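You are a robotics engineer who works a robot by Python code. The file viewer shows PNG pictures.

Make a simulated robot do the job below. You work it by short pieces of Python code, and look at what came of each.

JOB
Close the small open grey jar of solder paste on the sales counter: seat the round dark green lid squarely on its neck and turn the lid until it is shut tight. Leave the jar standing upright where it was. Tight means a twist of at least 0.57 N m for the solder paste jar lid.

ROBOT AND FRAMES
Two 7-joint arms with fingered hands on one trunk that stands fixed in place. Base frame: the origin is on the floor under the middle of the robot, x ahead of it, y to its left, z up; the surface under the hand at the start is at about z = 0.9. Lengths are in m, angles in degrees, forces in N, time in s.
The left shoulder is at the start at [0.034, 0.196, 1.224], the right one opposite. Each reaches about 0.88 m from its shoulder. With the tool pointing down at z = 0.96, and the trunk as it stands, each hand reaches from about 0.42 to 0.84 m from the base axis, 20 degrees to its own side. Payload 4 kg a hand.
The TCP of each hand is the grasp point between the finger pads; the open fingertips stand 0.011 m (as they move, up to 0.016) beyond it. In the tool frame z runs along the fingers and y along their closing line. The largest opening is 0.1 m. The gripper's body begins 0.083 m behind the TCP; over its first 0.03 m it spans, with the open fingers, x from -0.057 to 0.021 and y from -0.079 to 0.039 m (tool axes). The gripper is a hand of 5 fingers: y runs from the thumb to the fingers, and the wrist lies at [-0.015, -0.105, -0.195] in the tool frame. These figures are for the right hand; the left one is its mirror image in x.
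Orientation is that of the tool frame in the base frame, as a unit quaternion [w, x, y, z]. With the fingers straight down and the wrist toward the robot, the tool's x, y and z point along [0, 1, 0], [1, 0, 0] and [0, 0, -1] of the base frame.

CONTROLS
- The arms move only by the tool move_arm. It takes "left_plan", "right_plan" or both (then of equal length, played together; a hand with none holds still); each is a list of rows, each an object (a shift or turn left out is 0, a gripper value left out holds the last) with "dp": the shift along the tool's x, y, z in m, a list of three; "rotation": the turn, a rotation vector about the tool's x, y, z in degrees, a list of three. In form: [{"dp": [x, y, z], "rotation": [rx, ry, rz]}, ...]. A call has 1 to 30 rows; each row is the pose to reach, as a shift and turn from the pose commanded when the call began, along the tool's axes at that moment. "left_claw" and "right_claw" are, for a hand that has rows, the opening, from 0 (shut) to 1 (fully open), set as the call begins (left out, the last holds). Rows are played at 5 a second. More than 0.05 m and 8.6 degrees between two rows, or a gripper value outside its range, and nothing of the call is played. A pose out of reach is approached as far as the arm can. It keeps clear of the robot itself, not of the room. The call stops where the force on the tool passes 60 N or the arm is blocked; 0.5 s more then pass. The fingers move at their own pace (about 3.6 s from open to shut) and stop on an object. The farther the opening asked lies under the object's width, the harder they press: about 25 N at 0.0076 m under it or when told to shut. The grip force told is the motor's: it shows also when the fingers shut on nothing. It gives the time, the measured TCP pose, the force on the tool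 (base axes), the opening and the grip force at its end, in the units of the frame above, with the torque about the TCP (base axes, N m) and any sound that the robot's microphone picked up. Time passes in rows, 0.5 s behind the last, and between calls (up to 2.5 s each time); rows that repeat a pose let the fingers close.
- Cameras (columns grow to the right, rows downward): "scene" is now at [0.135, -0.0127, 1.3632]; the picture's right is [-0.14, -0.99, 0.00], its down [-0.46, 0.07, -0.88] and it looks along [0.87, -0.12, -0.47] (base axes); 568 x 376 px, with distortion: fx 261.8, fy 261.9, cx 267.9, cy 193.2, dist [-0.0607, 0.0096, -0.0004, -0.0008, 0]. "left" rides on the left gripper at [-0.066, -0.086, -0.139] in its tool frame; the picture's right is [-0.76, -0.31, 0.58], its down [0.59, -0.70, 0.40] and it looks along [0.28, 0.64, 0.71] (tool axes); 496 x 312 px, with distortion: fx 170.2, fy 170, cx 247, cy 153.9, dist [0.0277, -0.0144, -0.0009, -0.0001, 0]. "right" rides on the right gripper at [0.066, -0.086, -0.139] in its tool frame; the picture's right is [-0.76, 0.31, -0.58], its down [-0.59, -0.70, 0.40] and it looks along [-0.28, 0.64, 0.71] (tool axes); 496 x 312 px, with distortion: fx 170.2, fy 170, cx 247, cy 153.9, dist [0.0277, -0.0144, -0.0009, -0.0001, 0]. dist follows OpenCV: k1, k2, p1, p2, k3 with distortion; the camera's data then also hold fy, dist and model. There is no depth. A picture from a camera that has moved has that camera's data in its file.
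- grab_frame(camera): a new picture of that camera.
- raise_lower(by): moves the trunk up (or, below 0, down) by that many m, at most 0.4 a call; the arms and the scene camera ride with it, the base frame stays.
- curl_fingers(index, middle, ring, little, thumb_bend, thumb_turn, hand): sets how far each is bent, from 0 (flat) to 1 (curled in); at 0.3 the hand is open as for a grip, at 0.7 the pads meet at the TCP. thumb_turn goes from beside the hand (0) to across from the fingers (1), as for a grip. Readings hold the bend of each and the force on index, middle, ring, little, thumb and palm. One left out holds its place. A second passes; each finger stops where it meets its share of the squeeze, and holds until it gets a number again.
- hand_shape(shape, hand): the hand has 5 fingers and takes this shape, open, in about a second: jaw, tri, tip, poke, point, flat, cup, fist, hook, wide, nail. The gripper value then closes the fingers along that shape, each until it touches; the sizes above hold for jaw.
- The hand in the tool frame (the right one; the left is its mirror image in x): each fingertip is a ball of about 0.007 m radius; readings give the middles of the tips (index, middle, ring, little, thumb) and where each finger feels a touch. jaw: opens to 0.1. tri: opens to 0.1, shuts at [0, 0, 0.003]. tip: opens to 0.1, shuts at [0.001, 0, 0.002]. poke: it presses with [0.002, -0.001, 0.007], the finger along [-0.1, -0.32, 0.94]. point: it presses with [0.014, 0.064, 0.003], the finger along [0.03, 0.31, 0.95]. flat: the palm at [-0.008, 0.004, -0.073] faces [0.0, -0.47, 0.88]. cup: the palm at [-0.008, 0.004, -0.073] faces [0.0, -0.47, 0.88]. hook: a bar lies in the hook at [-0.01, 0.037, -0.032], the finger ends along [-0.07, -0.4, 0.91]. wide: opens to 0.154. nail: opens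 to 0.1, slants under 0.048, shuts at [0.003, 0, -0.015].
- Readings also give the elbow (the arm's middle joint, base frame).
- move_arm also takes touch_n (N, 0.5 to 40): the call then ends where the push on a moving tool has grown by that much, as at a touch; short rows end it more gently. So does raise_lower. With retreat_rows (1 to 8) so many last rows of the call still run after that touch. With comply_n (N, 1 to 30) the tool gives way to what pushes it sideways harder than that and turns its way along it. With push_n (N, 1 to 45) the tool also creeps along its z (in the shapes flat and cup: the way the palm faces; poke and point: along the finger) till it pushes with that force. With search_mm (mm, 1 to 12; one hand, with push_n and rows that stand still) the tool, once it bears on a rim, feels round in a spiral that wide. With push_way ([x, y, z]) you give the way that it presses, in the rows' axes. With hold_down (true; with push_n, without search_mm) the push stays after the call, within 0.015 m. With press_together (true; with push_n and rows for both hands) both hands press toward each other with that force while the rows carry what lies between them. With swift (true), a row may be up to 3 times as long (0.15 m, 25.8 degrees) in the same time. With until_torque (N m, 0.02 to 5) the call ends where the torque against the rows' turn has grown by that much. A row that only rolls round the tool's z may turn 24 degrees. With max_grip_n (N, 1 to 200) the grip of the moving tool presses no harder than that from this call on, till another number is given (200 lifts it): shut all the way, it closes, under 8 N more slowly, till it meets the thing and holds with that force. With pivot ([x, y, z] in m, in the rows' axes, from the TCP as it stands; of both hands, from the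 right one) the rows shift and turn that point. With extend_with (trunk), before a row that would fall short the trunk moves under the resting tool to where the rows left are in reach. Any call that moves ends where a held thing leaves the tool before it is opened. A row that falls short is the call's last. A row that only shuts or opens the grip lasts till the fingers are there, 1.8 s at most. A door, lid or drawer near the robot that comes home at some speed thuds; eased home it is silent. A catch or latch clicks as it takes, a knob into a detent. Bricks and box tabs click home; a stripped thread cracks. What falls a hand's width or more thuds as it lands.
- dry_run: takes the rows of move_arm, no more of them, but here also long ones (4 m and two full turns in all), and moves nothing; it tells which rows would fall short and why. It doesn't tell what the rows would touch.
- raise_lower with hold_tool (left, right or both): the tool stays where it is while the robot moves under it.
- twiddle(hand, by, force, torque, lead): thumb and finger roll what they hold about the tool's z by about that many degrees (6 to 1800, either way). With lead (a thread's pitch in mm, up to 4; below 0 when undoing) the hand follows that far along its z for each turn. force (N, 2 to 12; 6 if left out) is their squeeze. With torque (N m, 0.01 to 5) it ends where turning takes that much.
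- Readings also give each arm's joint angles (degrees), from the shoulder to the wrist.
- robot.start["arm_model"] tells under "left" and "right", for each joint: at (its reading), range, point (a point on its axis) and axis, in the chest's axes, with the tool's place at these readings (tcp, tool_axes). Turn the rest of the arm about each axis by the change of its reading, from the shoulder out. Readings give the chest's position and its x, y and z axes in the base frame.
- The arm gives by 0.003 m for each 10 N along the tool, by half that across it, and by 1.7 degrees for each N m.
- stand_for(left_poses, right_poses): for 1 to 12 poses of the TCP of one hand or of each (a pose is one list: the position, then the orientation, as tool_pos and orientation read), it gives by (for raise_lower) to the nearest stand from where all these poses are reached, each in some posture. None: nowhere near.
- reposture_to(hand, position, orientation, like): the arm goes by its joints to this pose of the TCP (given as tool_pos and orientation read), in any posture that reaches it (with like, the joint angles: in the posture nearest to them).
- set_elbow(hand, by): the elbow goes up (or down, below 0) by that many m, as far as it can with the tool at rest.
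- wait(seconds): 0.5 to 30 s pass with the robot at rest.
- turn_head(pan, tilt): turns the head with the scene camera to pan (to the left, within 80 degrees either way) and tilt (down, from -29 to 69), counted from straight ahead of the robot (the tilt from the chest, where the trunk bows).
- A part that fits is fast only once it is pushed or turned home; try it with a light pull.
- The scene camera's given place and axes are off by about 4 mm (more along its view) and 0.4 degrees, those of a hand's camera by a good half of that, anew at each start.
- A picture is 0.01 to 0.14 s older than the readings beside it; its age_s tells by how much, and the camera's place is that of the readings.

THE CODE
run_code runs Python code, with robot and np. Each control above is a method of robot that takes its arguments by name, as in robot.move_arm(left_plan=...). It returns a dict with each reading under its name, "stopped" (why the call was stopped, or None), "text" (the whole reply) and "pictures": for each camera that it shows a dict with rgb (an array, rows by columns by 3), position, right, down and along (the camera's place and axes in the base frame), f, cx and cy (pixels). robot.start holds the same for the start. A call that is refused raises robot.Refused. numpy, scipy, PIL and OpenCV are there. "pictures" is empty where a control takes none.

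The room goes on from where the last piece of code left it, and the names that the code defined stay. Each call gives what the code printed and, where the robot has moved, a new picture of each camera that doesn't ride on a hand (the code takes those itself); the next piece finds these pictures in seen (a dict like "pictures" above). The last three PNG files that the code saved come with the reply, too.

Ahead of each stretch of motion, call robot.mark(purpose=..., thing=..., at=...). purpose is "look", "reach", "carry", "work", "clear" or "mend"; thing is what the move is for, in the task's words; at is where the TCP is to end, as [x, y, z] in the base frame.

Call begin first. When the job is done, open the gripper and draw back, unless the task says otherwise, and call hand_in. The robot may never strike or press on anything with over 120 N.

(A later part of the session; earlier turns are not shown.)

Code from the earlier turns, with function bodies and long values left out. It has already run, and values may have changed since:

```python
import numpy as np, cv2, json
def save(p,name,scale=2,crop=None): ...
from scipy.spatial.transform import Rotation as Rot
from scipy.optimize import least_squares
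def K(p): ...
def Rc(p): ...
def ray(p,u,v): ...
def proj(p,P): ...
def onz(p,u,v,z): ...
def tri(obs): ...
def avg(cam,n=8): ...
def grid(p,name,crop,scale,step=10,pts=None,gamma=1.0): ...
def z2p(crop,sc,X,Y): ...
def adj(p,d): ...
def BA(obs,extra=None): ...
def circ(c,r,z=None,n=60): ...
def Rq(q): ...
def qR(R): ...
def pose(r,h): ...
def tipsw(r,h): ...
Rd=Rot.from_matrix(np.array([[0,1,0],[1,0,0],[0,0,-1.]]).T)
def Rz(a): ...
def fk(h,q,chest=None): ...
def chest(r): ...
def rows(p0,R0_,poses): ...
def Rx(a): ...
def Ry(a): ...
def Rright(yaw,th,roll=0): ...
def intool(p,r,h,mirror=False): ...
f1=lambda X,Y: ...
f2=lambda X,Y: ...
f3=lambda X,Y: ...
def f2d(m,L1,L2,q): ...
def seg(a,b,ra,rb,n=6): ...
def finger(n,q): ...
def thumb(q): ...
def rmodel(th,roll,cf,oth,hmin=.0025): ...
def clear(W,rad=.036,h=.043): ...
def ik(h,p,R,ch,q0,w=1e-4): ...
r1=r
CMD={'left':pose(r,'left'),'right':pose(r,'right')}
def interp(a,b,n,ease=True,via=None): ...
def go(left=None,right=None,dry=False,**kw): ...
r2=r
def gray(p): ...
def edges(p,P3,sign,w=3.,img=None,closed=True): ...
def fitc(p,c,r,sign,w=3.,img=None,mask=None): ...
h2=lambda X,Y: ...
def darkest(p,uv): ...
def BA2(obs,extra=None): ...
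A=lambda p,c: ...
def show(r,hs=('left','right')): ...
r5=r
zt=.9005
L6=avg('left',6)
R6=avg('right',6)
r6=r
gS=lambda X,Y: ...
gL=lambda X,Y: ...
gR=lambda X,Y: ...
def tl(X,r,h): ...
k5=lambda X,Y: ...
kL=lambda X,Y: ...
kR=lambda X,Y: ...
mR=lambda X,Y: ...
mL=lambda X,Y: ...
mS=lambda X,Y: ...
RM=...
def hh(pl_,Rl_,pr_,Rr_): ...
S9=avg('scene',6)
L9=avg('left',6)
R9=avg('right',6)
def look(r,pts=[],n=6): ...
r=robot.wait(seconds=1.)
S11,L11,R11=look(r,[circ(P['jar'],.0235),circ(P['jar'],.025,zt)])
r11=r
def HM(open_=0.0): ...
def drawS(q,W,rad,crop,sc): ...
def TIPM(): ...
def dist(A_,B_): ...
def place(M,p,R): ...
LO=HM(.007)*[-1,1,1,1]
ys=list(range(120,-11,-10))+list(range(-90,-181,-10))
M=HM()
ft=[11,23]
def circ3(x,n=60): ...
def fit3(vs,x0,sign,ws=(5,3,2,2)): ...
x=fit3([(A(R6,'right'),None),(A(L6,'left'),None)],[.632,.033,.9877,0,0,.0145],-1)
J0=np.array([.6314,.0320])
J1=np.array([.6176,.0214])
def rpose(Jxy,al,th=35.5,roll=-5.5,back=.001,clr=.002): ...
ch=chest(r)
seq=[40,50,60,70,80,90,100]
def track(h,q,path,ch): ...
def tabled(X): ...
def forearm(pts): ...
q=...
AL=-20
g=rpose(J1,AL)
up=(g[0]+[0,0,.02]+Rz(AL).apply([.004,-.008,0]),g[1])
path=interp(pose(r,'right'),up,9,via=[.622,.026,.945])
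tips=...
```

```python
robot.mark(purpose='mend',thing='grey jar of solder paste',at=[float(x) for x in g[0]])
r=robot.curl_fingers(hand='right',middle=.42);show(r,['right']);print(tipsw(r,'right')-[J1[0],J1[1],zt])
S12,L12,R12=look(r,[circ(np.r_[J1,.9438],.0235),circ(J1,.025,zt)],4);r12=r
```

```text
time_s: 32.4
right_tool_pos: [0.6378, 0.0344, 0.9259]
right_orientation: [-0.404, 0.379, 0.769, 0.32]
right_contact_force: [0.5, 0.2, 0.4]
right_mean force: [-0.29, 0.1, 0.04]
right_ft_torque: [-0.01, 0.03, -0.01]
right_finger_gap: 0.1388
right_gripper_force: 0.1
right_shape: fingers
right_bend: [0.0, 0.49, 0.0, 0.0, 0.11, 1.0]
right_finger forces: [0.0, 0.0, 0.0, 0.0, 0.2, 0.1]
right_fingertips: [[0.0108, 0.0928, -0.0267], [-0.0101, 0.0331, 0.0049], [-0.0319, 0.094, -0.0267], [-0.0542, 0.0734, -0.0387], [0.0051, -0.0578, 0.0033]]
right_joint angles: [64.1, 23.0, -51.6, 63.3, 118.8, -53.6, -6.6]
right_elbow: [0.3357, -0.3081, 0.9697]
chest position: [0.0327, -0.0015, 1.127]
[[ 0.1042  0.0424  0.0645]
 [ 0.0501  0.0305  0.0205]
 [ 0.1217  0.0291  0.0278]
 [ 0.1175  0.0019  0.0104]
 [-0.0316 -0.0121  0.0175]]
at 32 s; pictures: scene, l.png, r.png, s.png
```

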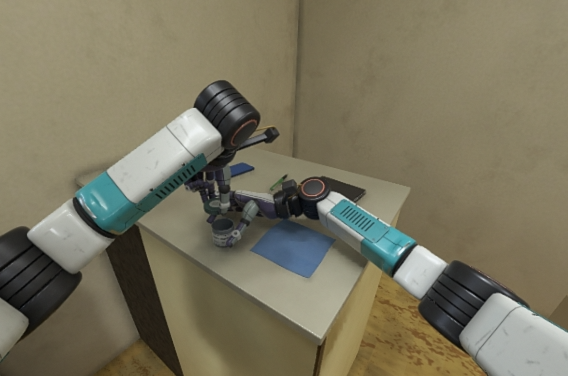

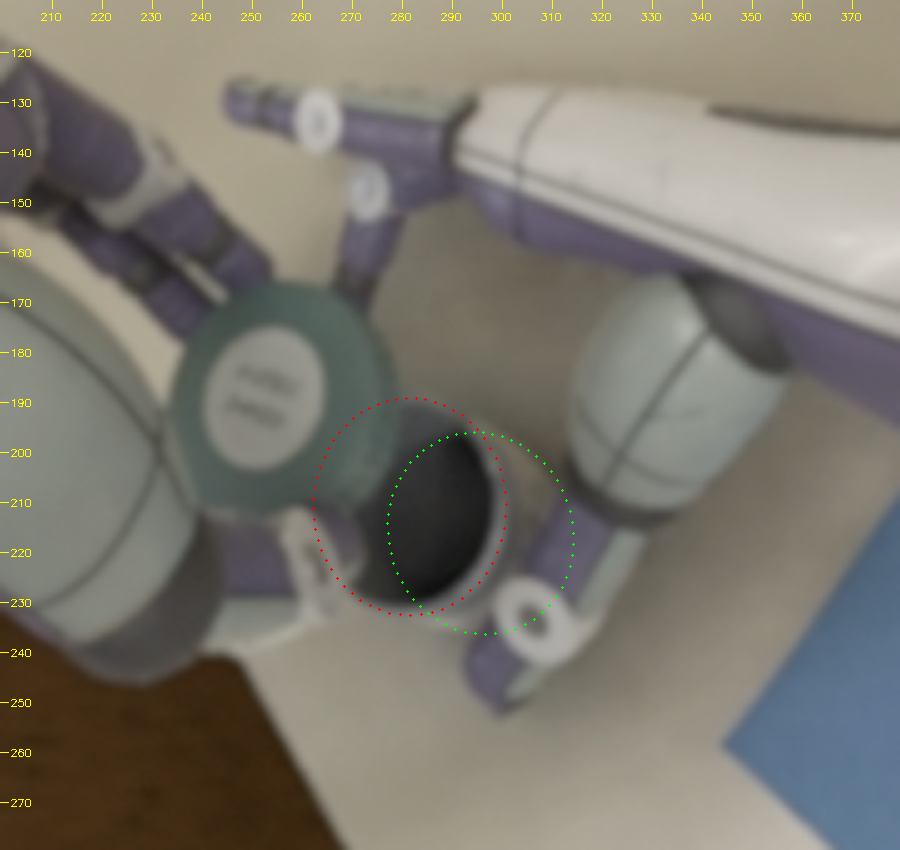

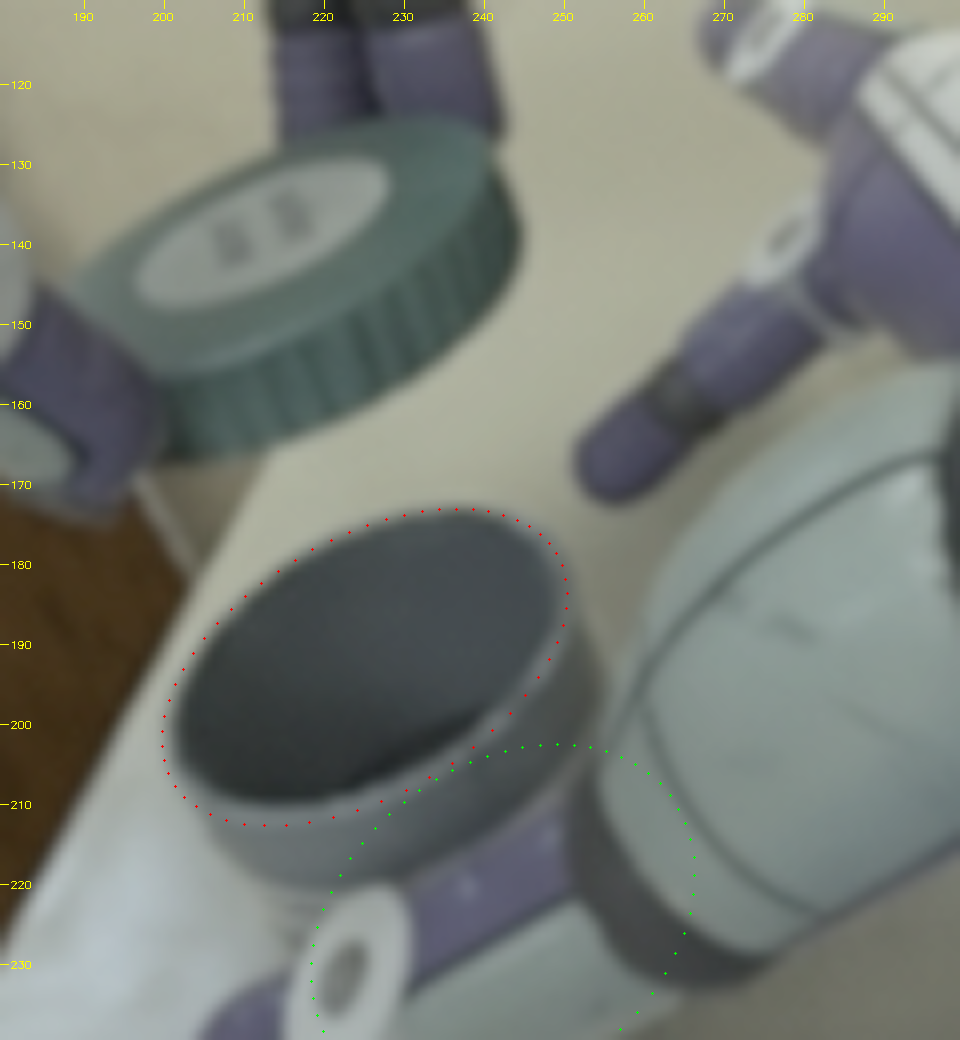

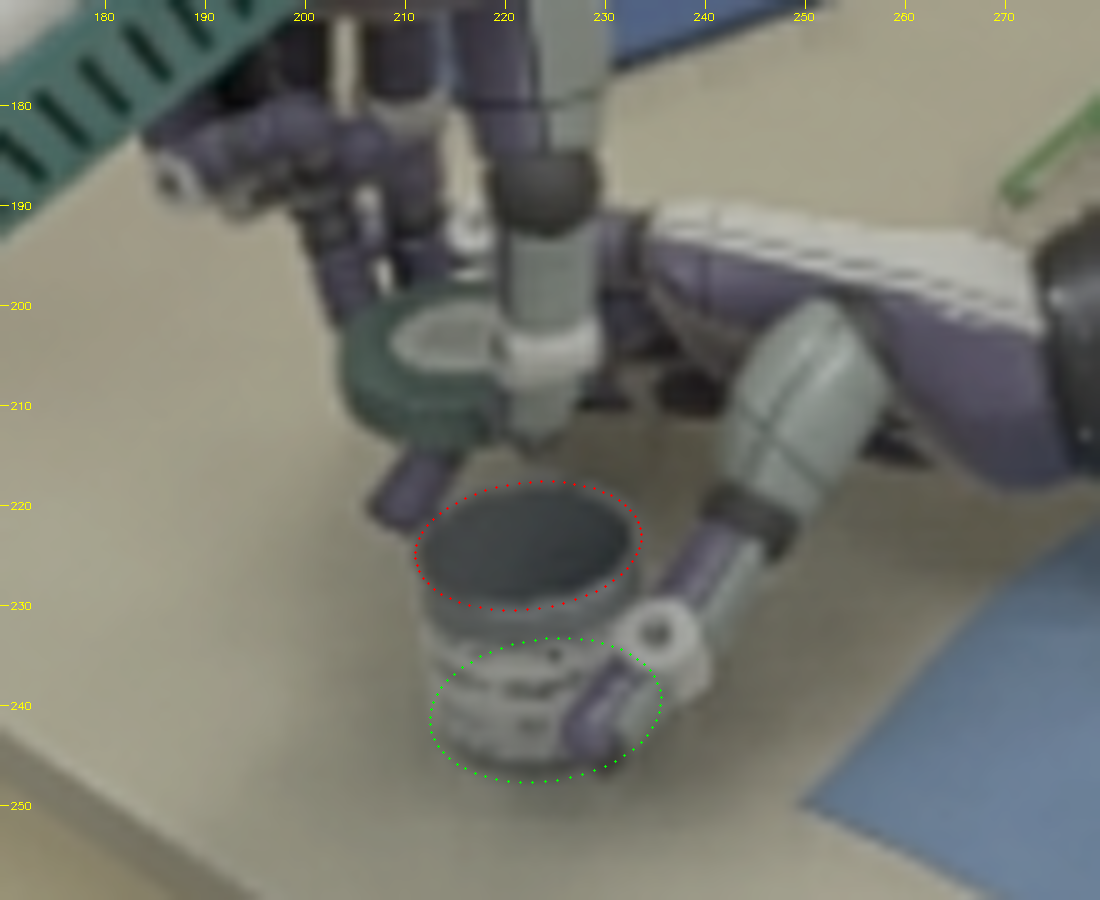

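```python
rp=interp(CMD['right'],up,9,via=[.618,.024,.938])
lp=interp(CMD['left'],(np.r_[J0,.99],Rz(72)*Rd),9)
t=go(lp,rp,dry=True);assert t.startswith('every'),t
r=go(lp,rp);show(r,['right'])
assert not r['stopped']
r=robot.hand_shape(shape='tri',hand='right');show(r);print(tipsw(r,'right')-[J1[0],J1[1],zt])
S13,L13,R13=look(r,[circ(np.r_[J1,.9438],.0235),circ(J1,.025,zt)],4);r13=r
save(L13,'l.png',2);save(R13,'r.png',2)
```

```text
left meas-goal [-0.0012  0.0001  0.    ] [ 0.1131 -0.0179 -0.0584]
right meas-goal [-0.0002  0.0001 -0.0003] [ 0.02    0.2967 -0.2473]
time_s: 34.8
right_tool_pos: [0.6182, 0.0084, 0.9408]
right_orientation: [-0.245, 0.705, 0.542, 0.386]
right_contact_force: [-0.3, 0.1, -0.4]
right_ft_torque: [0.03, 0.02, -0.01]
right_finger_gap: 0.1382
right_gripper_force: 0.1
right_shape: fingers
right_bend: [0.0, 0.42, 0.0, 0.0, 0.18, 1.0]
right_finger forces: [0.1, 0.0, 0.0, 0.1, 0.0, 0.0]
right_fingertips: [[0.0105, 0.0929, -0.0278], [-0.0113, 0.0422, 0.0044], [-0.0319, 0.094, -0.0267], [-0.0542, 0.0734, -0.0387], [0.0049, -0.0575, 0.0041]]
right_joint angles: [57.9, 35.8, -57.3, 110.4, 24.8, -52.6, 104.5]
right_elbow: [0.2915, -0.3767, 0.9579]
right joints allow a turn about the tool's z of: [30.0, -210.0]
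chest position: [0.0326, -0.0014, 1.1272]
time_s: 35.7
left_tool_pos: [0.6306, 0.0319, 0.99]
left_orientation: [0.0, 0.157, 0.988, 0.001]
left_contact_force: [-0.2, -0.6, -0.6]
left_ft_torque: [0.01, 0.02, 0.01]
left_finger_gap: 0.0419
left_gripper_force: 12.1
left_shape: tri
left_bend: [0.53, 0.55, 1.0, 1.0, 0.51, 1.0]
left_finger forces: [5.6, 5.5, 0.0, 0.0, 11.1, 0.1]
left_fingertips: [[-0.0076, 0.0282, 0.0042], [0.0082, 0.0252, 0.0038], [0.0232, -0.0193, -0.0546], [0.0318, -0.0174, -0.0622], [-0.0001, -0.0329, 0.0035]]
left_touch: [[-0.009, 0.0234, 0.0034], [0.0071, 0.0214, 0.0035], -, -, [-0.0003, -0.0279, 0.0044]]
left_joint angles: [103.4, 4.2, -91.7, 62.7, 66.6, -115.1, 123.0]
left_elbow: [0.3923, 0.1895, 1.1692]
right_tool_pos: [0.6181, 0.0087, 0.9407]
right_orientation: [-0.246, 0.704, 0.542, 0.387]
right_contact_force: [1.3, 0.3, 0.0]
right_ft_torque: [-0.01, 0.01, 0.0]
right_finger_gap: 0.1
right_gripper_force: 0.1
right_shape: tri
right_bend: [0.28, 0.3, 0.91, 0.89, 0.15, 0.99]
right_finger forces: [0.1, 0.0, 0.0, 0.0, 0.0, 0.0]
right_fingertips: [[0.0091, 0.0593, -0.0009], [-0.0091, 0.0569, 0.0041], [-0.0246, -0.0144, -0.036], [-0.0361, -0.0114, -0.0389], [0.0013, -0.0581, 0.0034]]
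right_joint angles: [57.9, 35.8, -57.3, 110.3, 25.0, -52.6, 104.3]
right_elbow: [0.2915, -0.3767, 0.9579]
chest position: [0.0327, -0.0015, 1.1272]
[[ 0.0578 -0.0254  0.0524]
 [ 0.0549 -0.0313  0.0346]
 [-0.026  -0.0502  0.04  ]
 [-0.0253 -0.0599  0.0326]
 [-0.0538  0.0076  0.035 ]]
at 36 s; pictures: scene, s.png, l.png, r.png
```

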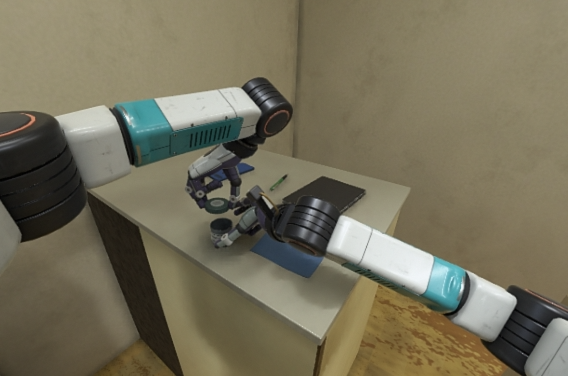

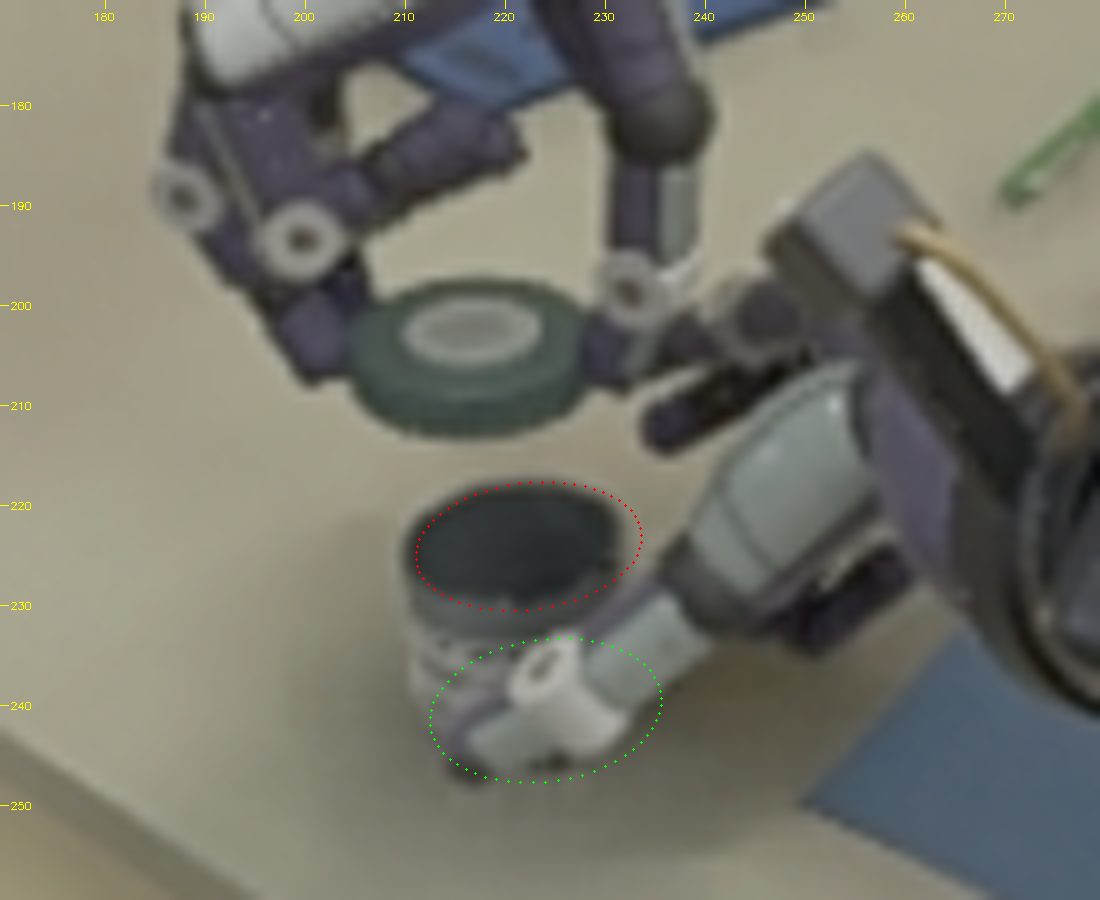

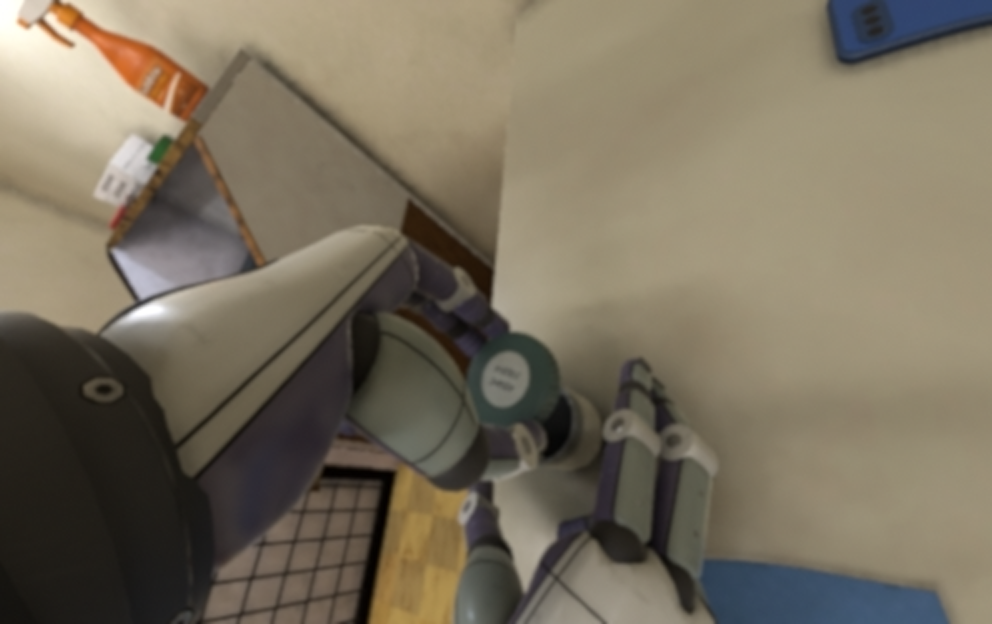

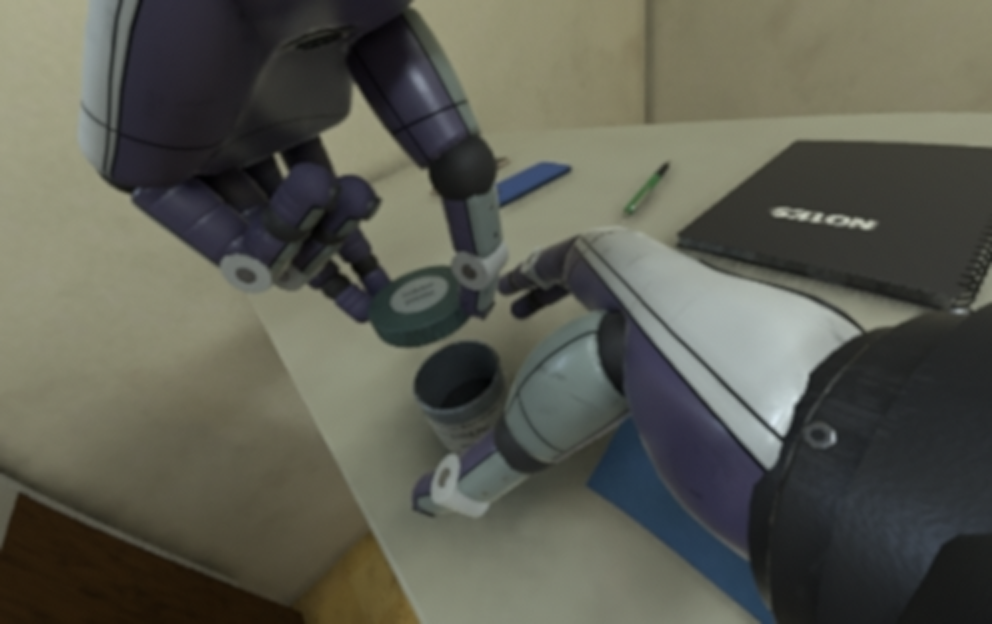

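```python
qS,qL,qR_=A(S13,'scene'),A(L13,'left'),A(R13,'right')
x=fit3([(qR_,None),(qS,None)],[.6176,.0245,.944,0,0,.022],1,ws=(3,2,2))
print(fitc(qR_,[.6176,.0245,.9438],.022,1),fitc(qS,[.6176,.0245,.9438],.022,1,2))
X,e=tri([(qS,*z2p((170,170),10,302,240)),(qR_,*h2(246,274))]);print('little PIP screw',tl(X,r,'left'),e)
xl=fit3([(qR_,None),(qL,None),(qS,None)],[.631,.031,.987,0,0,.0145],-1,ws=(3,2,2));print(tl(xl[:3],r,'left'))
pts=[circ3(x),circ3(xl)]
grid(qR_,'r.png',(170,110,290,240),8,pts=pts,gamma=.6);grid(qL,'l.png',(220,150,320,250),8,pts=pts,gamma=.6)
```

```text
centre [0.6211 0.0244 0.9425] tilt [0.6214 0.2198] r 0.023 rms 0.0008
(array([0.6196, 0.0235, 0.9438]), np.float64(0.02257401862653329), np.float64(0.0004399543258433317)) (array([0.6194, 0.0248, 0.9438]), np.float64(0.022933345113800054), np.float64(0.0009862469747513084))
little PIP screw [ 0.0484  0.008  -0.0452] [array([ 0.01, -0.16]), array([0.12, 0.48])]
centre [0.633  0.0293 0.9874] tilt [3.0985 0.2053] r 0.0142 rms 0.00036
[-0.003  -0.0017  0.0026]
at 36 s; pictures: r.png, l.png
```

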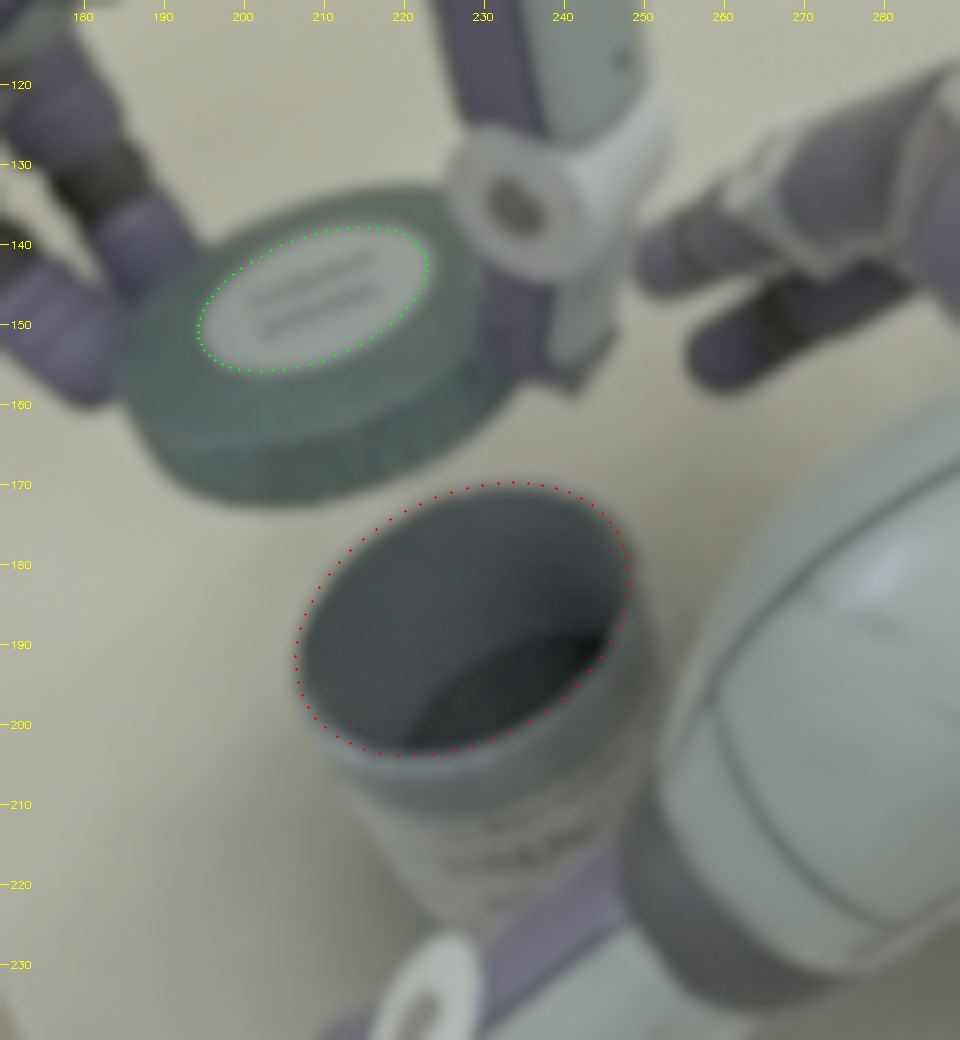

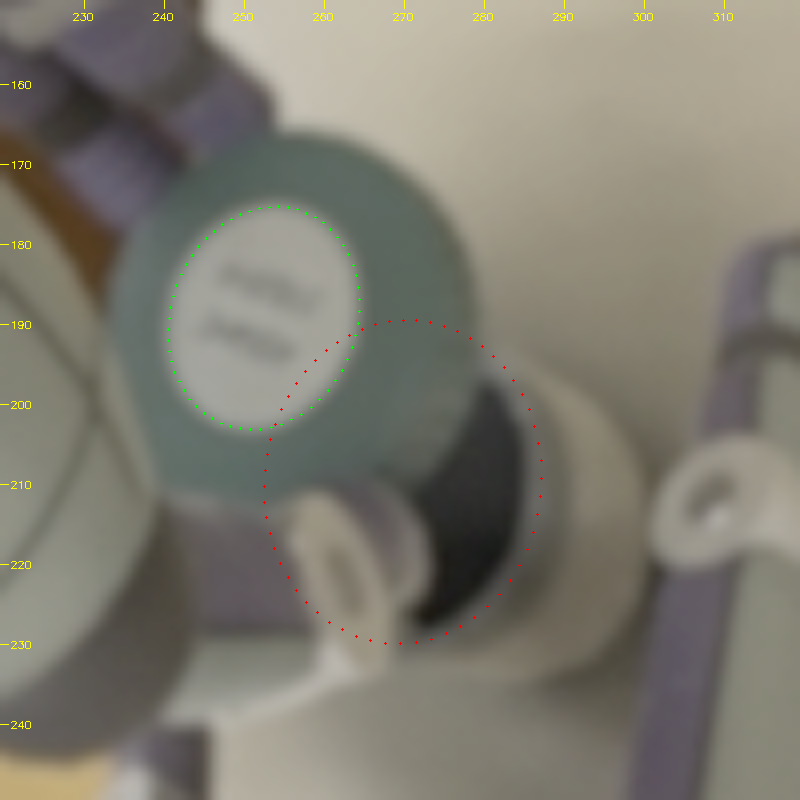

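```python
J1=np.array([.6195,.0241])
g=rpose(J1,AL,back=.0005)
rp=interp(CMD['right'],(g[0]+[0,0,.004],g[1]),6)+[(g[0]+[0,0,z],g[1]) for z in(.002,.001,0)]
robot.mark(purpose='reach',thing='grey jar of solder paste',at=[float(x) for x in g[0]])
r=go(right=rp,right_claw=.62,touch_n=2.5);show(r,['right']);print(tipsw(r,'right')-[J1[0],J1[1],zt])
S14,L14,R14=look(r,[circ(np.r_[J1,.9438],.0235),circ(J1,.025,zt),tipsw(r,'right')],4);r14=r
```

```text
right meas-goal [ 0.      0.0009 -0.0003] [-0.0145  0.0814 -0.1767]
time_s: 37.9
right_tool_pos: [0.6195, 0.0212, 0.9208]
right_orientation: [-0.244, 0.704, 0.543, 0.387]
right_contact_force: [0.1, 0.1, 0.3]
right_ft_torque: [0.0, 0.02, 0.0]
right_finger_gap: 0.0646
right_gripper_force: 0.2
right_shape: tri
right_bend: [0.44, 0.45, 0.94, 0.96, 0.45, 0.99]
right_finger forces: [0.0, 0.0, 0.0, 0.0, 0.1, 0.0]
right_fingertips: [[0.0079, 0.0384, 0.0039], [-0.0091, 0.0385, 0.0039], [-0.0238, -0.0167, -0.0407], [-0.0329, -0.0162, -0.0487], [-0.0001, -0.0391, 0.0035]]
right_joint angles: [55.9, 33.6, -57.8, 108.7, 21.6, -51.6, 104.8]
right_elbow: [0.2906, -0.3648, 0.9454]
right joints allow a turn about the tool's z of: [70.0, -210.0]
chest position: [0.0327, -0.0014, 1.1272]
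[[ 0.0386 -0.0065  0.0274]
 [ 0.0368 -0.0164  0.0136]
 [-0.03   -0.0428  0.0234]
 [-0.0327 -0.0543  0.0207]
 [-0.0363  0.0111  0.0152]]
at 38 s; pictures: scene, l.png, r.png, s.png
```

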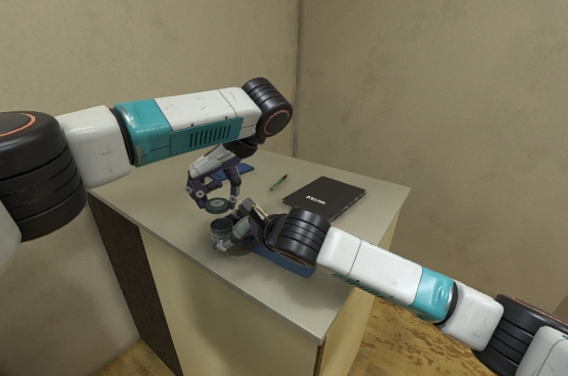

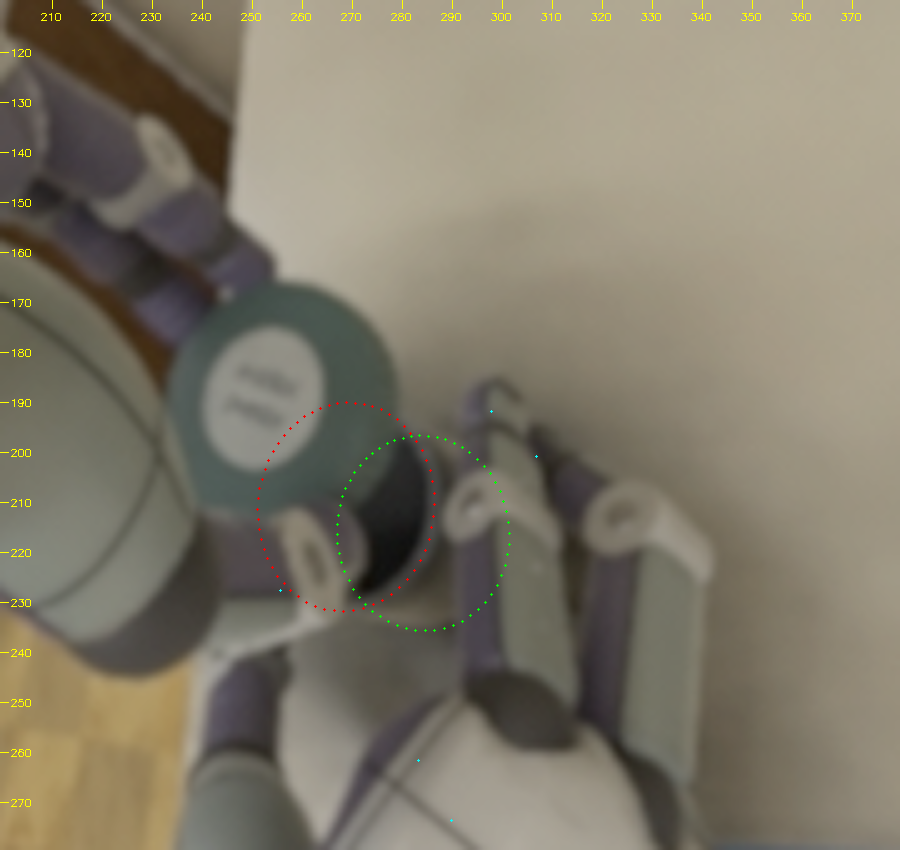

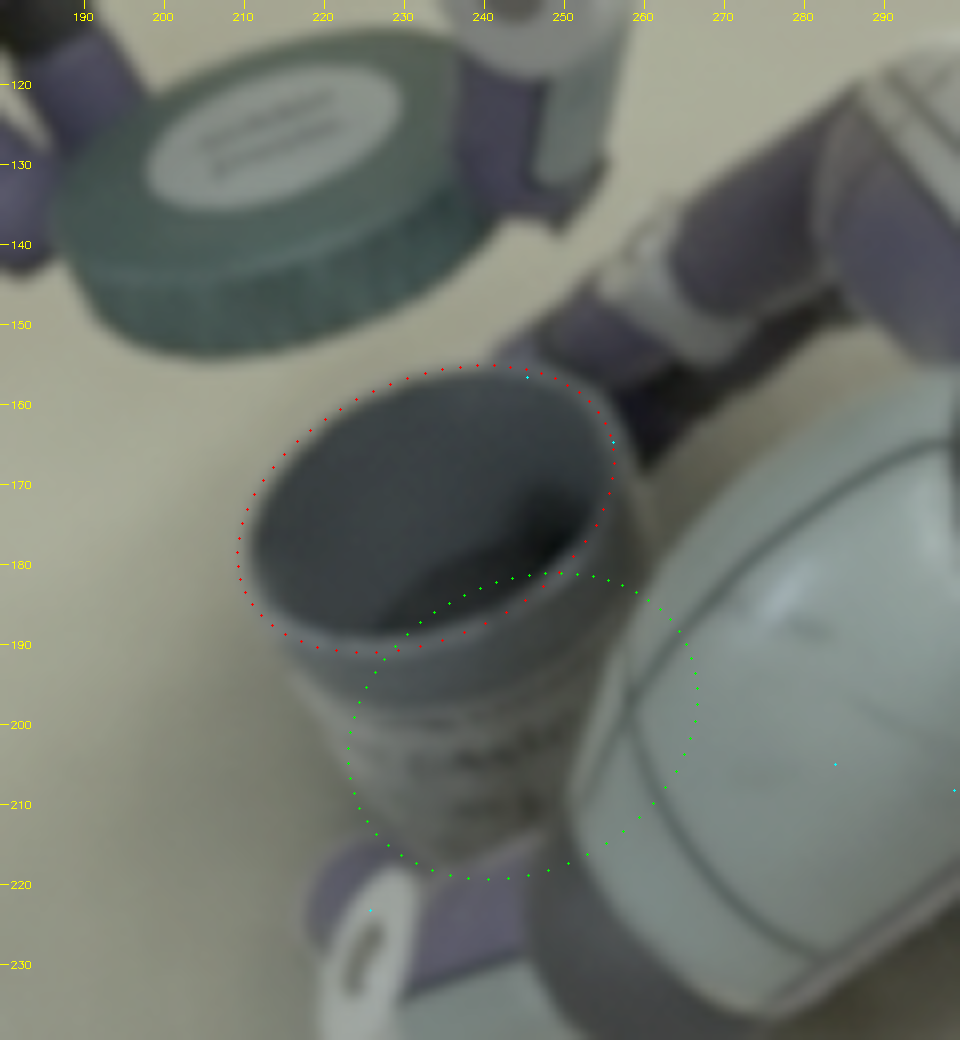

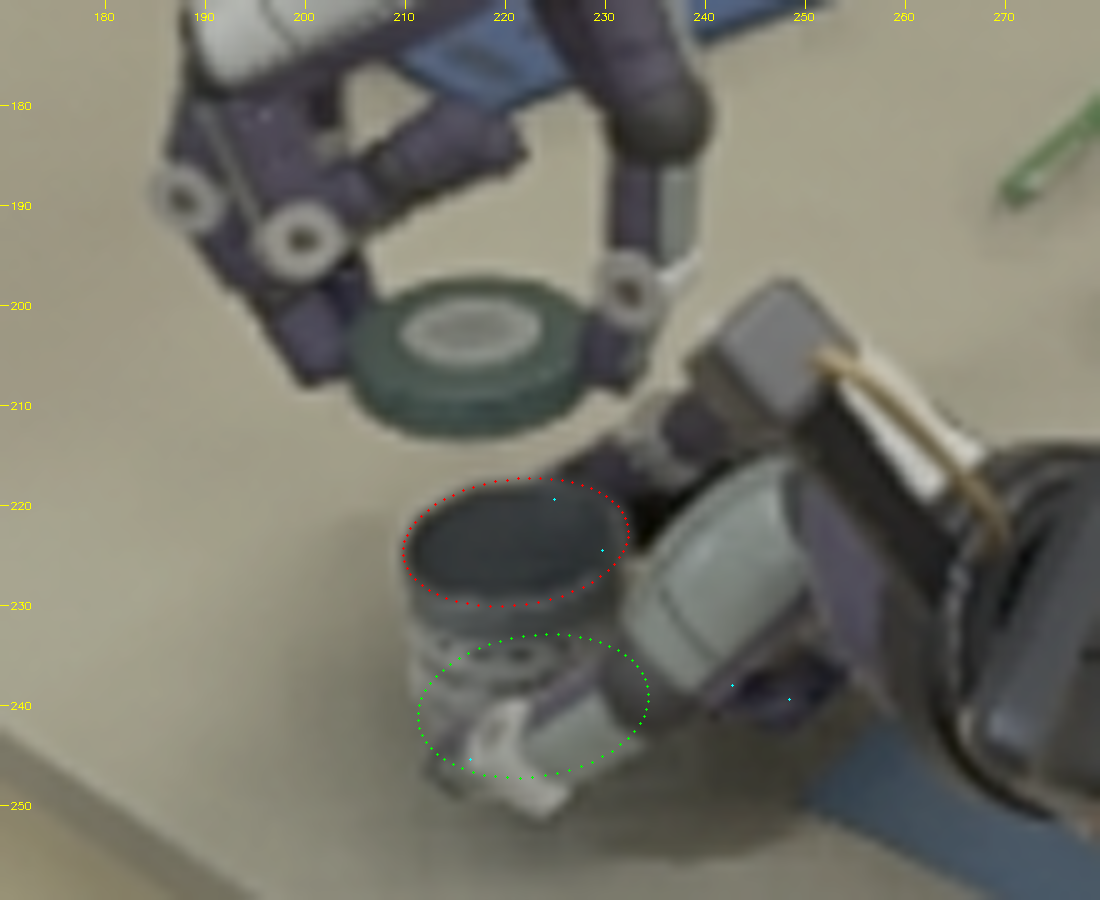

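```python
r=go(right=[CMD['right']]*3,right_claw=0.,max_grip_n=25);show(r);print(tipsw(r,'right')-[J1[0],J1[1],zt])
S15,L15,R15=look(r,[circ(np.r_[J1,.9438],.0235),circ(J1,.025,zt),tipsw(r,'right')],6);r15=r
x=fit3([(A(R15,'right'),lambda E:~((E[:,0]>240)&(E[:,1]<168))),(A(L15,'left'),lambda E:(E[:,1]>200)&(E[:,0]>273))],[*J1,.944,0,0,.022],1,ws=(3,2,2))
x=fit3([(A(R14,'right'),lambda E:~((E[:,0]>240)&(E[:,1]<168))),(A(L14,'left'),lambda E:(E[:,1]>200)&(E[:,0]>273))],[*J1,.944,0,0,.022],1,ws=(3,2,2))
```

```text
right meas-goal [-0.0001  0.0008 -0.0003] [ 0.0562  0.3308 -0.1222]
time_s: 41.8
left_tool_pos: [0.6307, 0.032, 0.9901]
left_orientation: [0.0, 0.157, 0.988, 0.001]
left_contact_force: [-0.1, 0.3, 0.5]
left_mean force: [-0.09, 0.0, -0.03]
left_ft_torque: [0.0, 0.0, 0.01]
left_finger_gap: 0.043
left_gripper_force: 12.0
left_shape: tri
left_bend: [0.54, 0.54, 1.0, 1.0, 0.53, 1.0]
left_finger forces: [5.8, 6.0, 0.0, 0.0, 11.5, 0.0]
left_fingertips: [[-0.008, 0.0276, 0.0027], [0.0077, 0.0267, 0.0041], [0.0232, -0.0193, -0.0546], [0.0318, -0.0174, -0.0622], [-0.0011, -0.032, 0.0031]]
left_touch: [[-0.0081, 0.0227, 0.0046], [0.0079, 0.0223, 0.004], -, -, [-0.0007, -0.0272, 0.0038]]
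left_joint angles: [103.4, 4.1, -91.7, 62.7, 66.6, -115.1, 123.0]
left_elbow: [0.3923, 0.1895, 1.1692]
right_tool_pos: [0.6194, 0.0211, 0.9208]
right_orientation: [-0.246, 0.705, 0.543, 0.386]
right_contact_force: [-0.4, -0.6, 0.2]
right_mean force: [0.0, 0.07, 0.06]
right_ft_torque: [-0.01, 0.03, -0.01]
right_finger_gap: 0.0334
right_gripper_force: 24.9
right_shape: tri
right_bend: [0.56, 0.57, 0.99, 1.0, 0.55, 1.0]
right_finger forces: [12.6, 12.8, 0.1, 0.0, 25.5, 0.1]
right_fingertips: [[0.0083, 0.0244, 0.0043], [-0.0088, 0.0231, 0.0043], [-0.0226, -0.0196, -0.0501], [-0.0306, -0.0179, -0.0591], [0.0003, -0.0317, 0.0025]]
right_touch: [[0.0094, 0.0201, 0.0042], [-0.0087, 0.0193, 0.0042], -, -, [-0.0005, -0.0259, 0.0032]]
right_joint angles: [55.9, 33.6, -57.8, 108.7, 21.7, -51.7, 104.8]
right_elbow: [0.2906, -0.3648, 0.9454]
right joints allow a turn about the tool's z of: [70.0, -210.0]
chest position: [0.0327, -0.0014, 1.1272]
[[ 0.0253 -0.002   0.0263]
 [ 0.0221 -0.0115  0.0123]
 [-0.0352 -0.0486  0.0297]
 [-0.037  -0.0606  0.0286]
 [-0.0296  0.0083  0.0168]]
centre [0.6167 0.025  0.9444] tilt [ 0.2438 -0.9826] r 0.022 rms 0.00032
centre [0.6199 0.0243 0.9437] tilt [ 0.2991 -1.1613] r 0.0219 rms 0.00033
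at 42 s; pictures: scene, l.png, r.png, s.png
```

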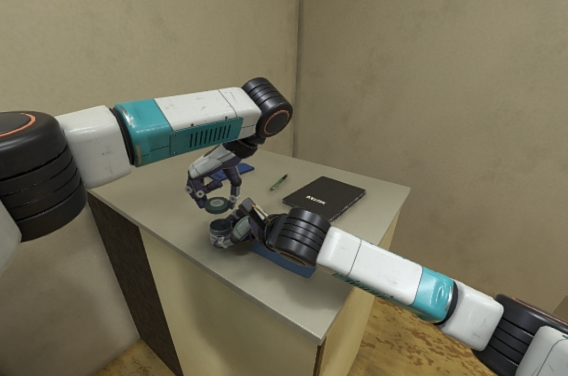

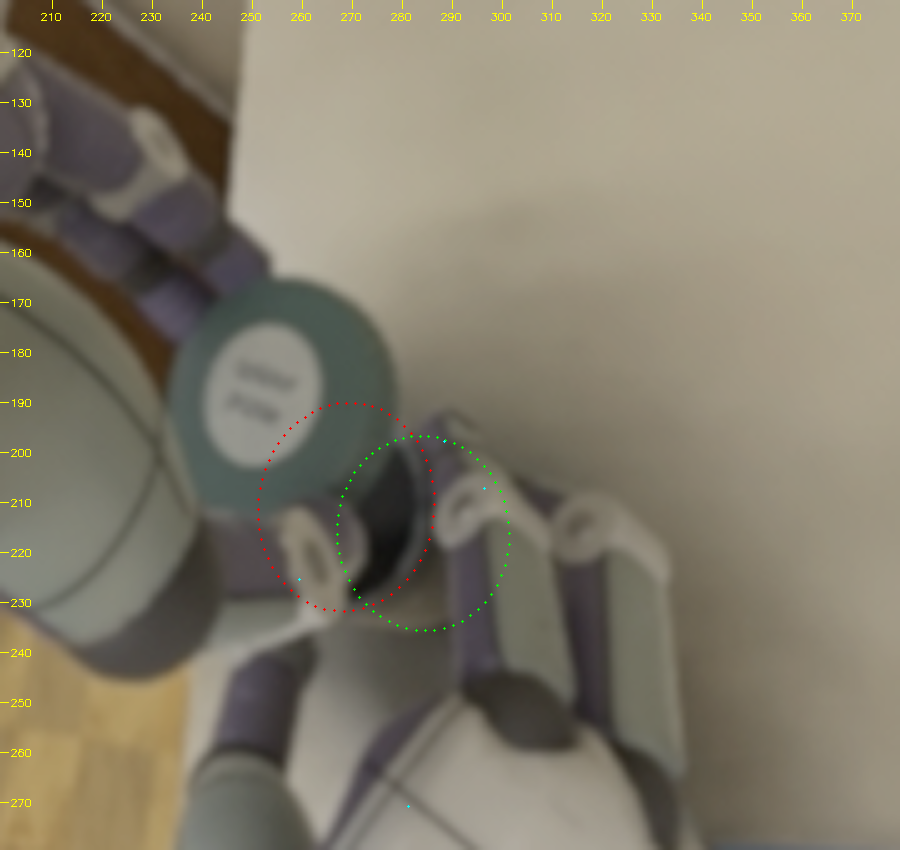

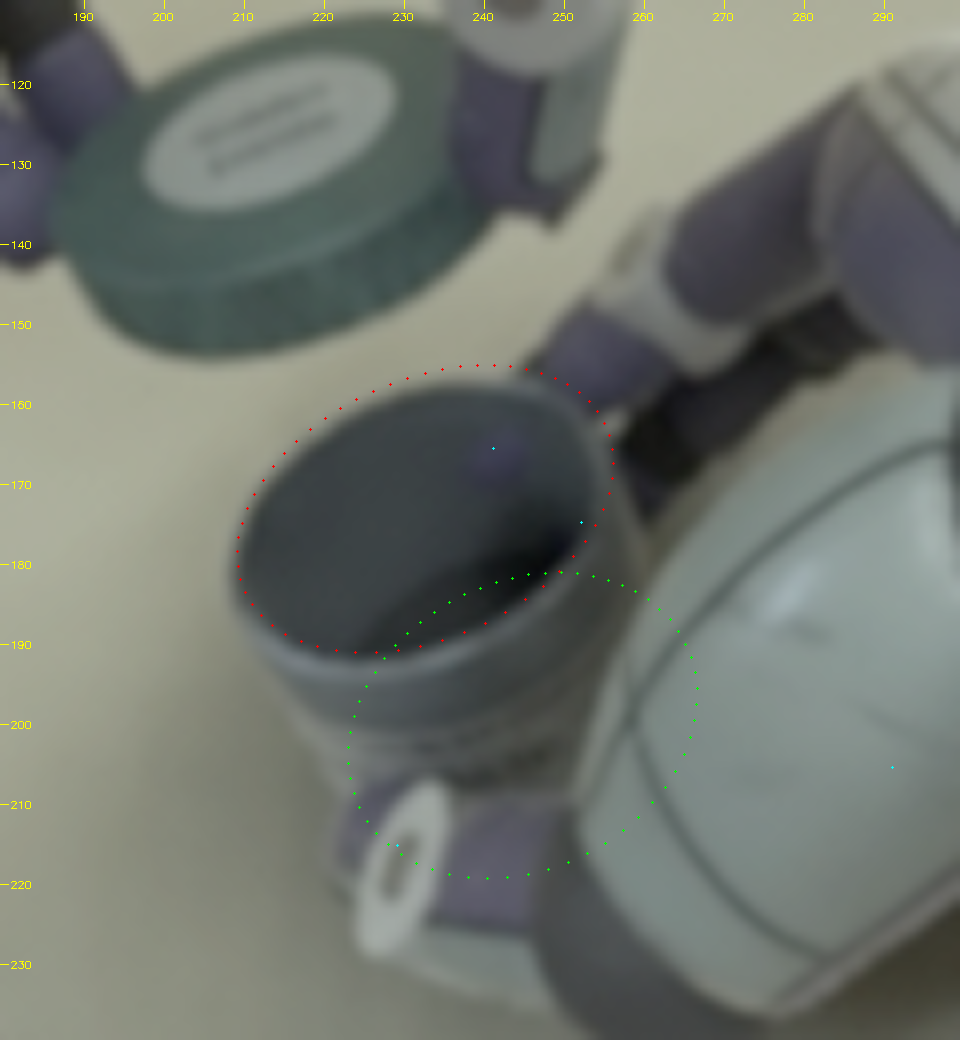

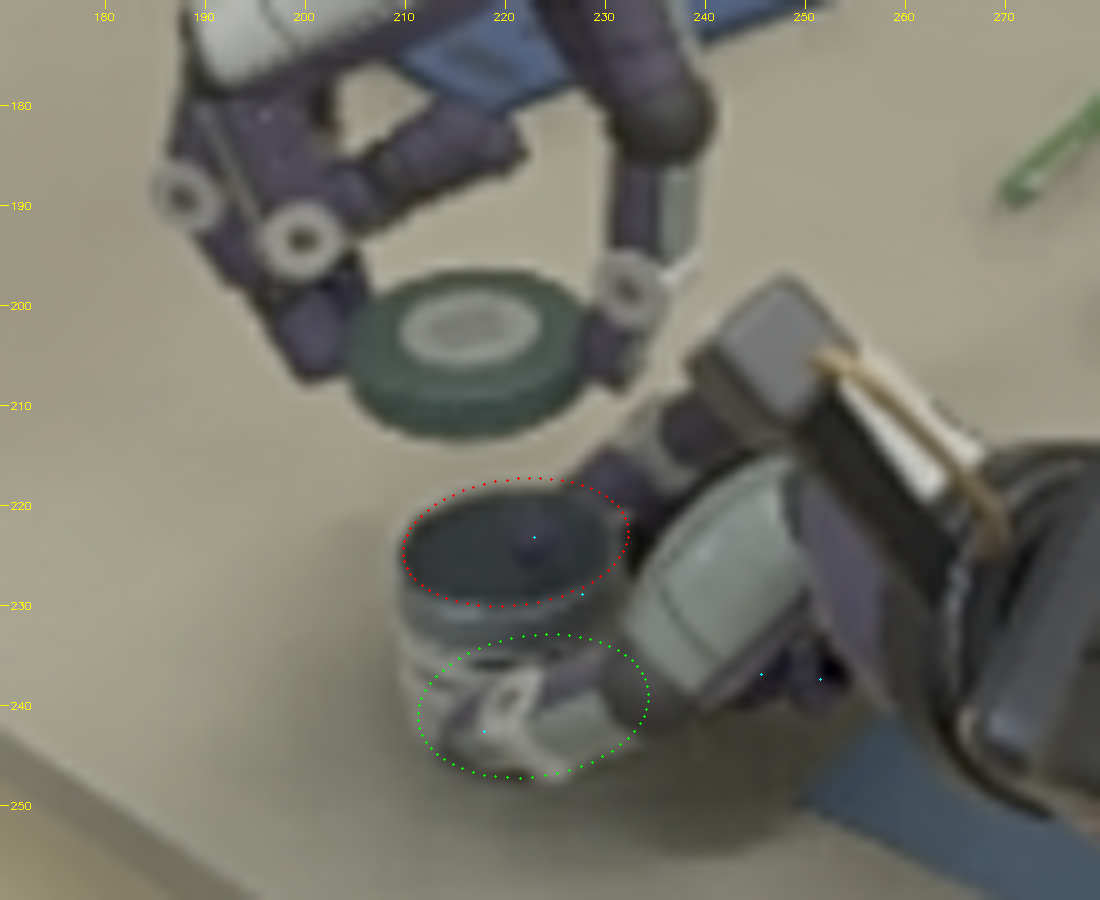

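```python
xl=fit3([(A(R15,'right'),None),(A(L15,'left'),None),(A(S15,'scene'),None)],[.632,.030,.987,0,0,.0145],-1,ws=(3,2,2));print(tl(xl[:3],r,'left'))
d=np.r_[J0-[.6165,.0249],0]
robot.mark(purpose='carry',thing='round dark green lid onto the jar (jar back in its place)',at=[.6314,.033,.963])
rp=interp(CMD['right'],(CMD['right'][0]+d,CMD['right'][1]),5)
lp=interp(CMD['left'],(np.r_[J0+[0,.0015],.9635],Rz(70)*Rd),5)
r=go(lp,rp);show(r)
S16,L16,R16=look(r,[circ(np.r_[J0,.944],.0235),circ(J0,.025,zt)],6);r16=r
xl=fit3([(A(R16,'right'),None),(A(L16,'left'),None),(A(S16,'scene'),None)],[.632,.0315,.9605,0,0,.0145],-1,ws=(3,2,2));print(tl(xl[:3],r,'left'))
```

```text
centre [0.6333 0.0298 0.9881] tilt [ 1.7804 -3.0323] r 0.0142 rms 0.00043
[-0.0031 -0.0013  0.002 ]
left meas-goal [-0.0011  0.0003  0.0011] [ 0.2455  0.073  -0.0359]
right meas-goal [-0.0009  0.0013  0.0013] [ 0.0036  0.2244 -0.1043]
time_s: 43.7
left_tool_pos: [0.6303, 0.0338, 0.9646]
left_orientation: [-0.001, 0.174, 0.985, 0.002]
left_contact_force: [0.1, 0.2, -0.3]
left_ft_torque: [0.02, 0.01, 0.05]
left_finger_gap: 0.0432
left_gripper_force: 12.2
left_shape: tri
left_bend: [0.54, 0.54, 1.0, 1.0, 0.53, 1.0]
left_finger forces: [5.7, 5.8, 0.0, 0.0, 11.2, 0.0]
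left_fingertips: [[-0.0081, 0.027, 0.0043], [0.0077, 0.0267, 0.0041], [0.0232, -0.0193, -0.0546], [0.0318, -0.0174, -0.0622], [-0.0015, -0.0327, 0.0026]]
left_touch: [[-0.0077, 0.0231, 0.004], [0.0074, 0.0223, 0.0042], -, -, [-0.0012, -0.0276, 0.004]]
left_joint angles: [106.6, 4.7, -101.7, 65.3, 74.6, -107.7, 125.5]
left_elbow: [0.3907, 0.1948, 1.1801]
right_tool_pos: [0.6335, 0.0287, 0.9224]
right_orientation: [-0.245, 0.704, 0.543, 0.386]
right_contact_force: [-0.1, 0.3, 1.4]
right_ft_torque: [-0.02, 0.01, 0.0]
right_finger_gap: 0.0332
right_gripper_force: 25.1
right_shape: tri
right_bend: [0.56, 0.57, 1.0, 1.0, 0.55, 1.0]
right_finger forces: [12.8, 12.9, 0.0, 0.0, 25.9, 0.0]
right_fingertips: [[0.0083, 0.0244, 0.0043], [-0.0088, 0.0231, 0.0043], [-0.0227, -0.0196, -0.0549], [-0.0331, -0.0173, -0.0629], [0.0003, -0.0317, 0.0025]]
right_touch: [[0.0099, 0.0198, 0.0042], [-0.0093, 0.0189, 0.0044], -, -, [-0.0002, -0.0263, 0.0025]]
right_joint angles: [57.4, 31.5, -58.2, 105.3, 22.4, -50.8, 103.8]
right_elbow: [0.3007, -0.3547, 0.9426]
left joints allow a turn about the tool's z of: [190.0, -40.0]
right joints allow a turn about the tool's z of: [30.0, -190.0]
chest position: [0.0315, 0.0001, 1.1234]
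centre [0.631  0.0313 0.9622] tilt [ 1.9181 -2.5125] r 0.0141 rms 0.00046
[-0.0016 -0.0022  0.0024]
at 44 s; pictures: scene, l.png, r.png, s.png
```

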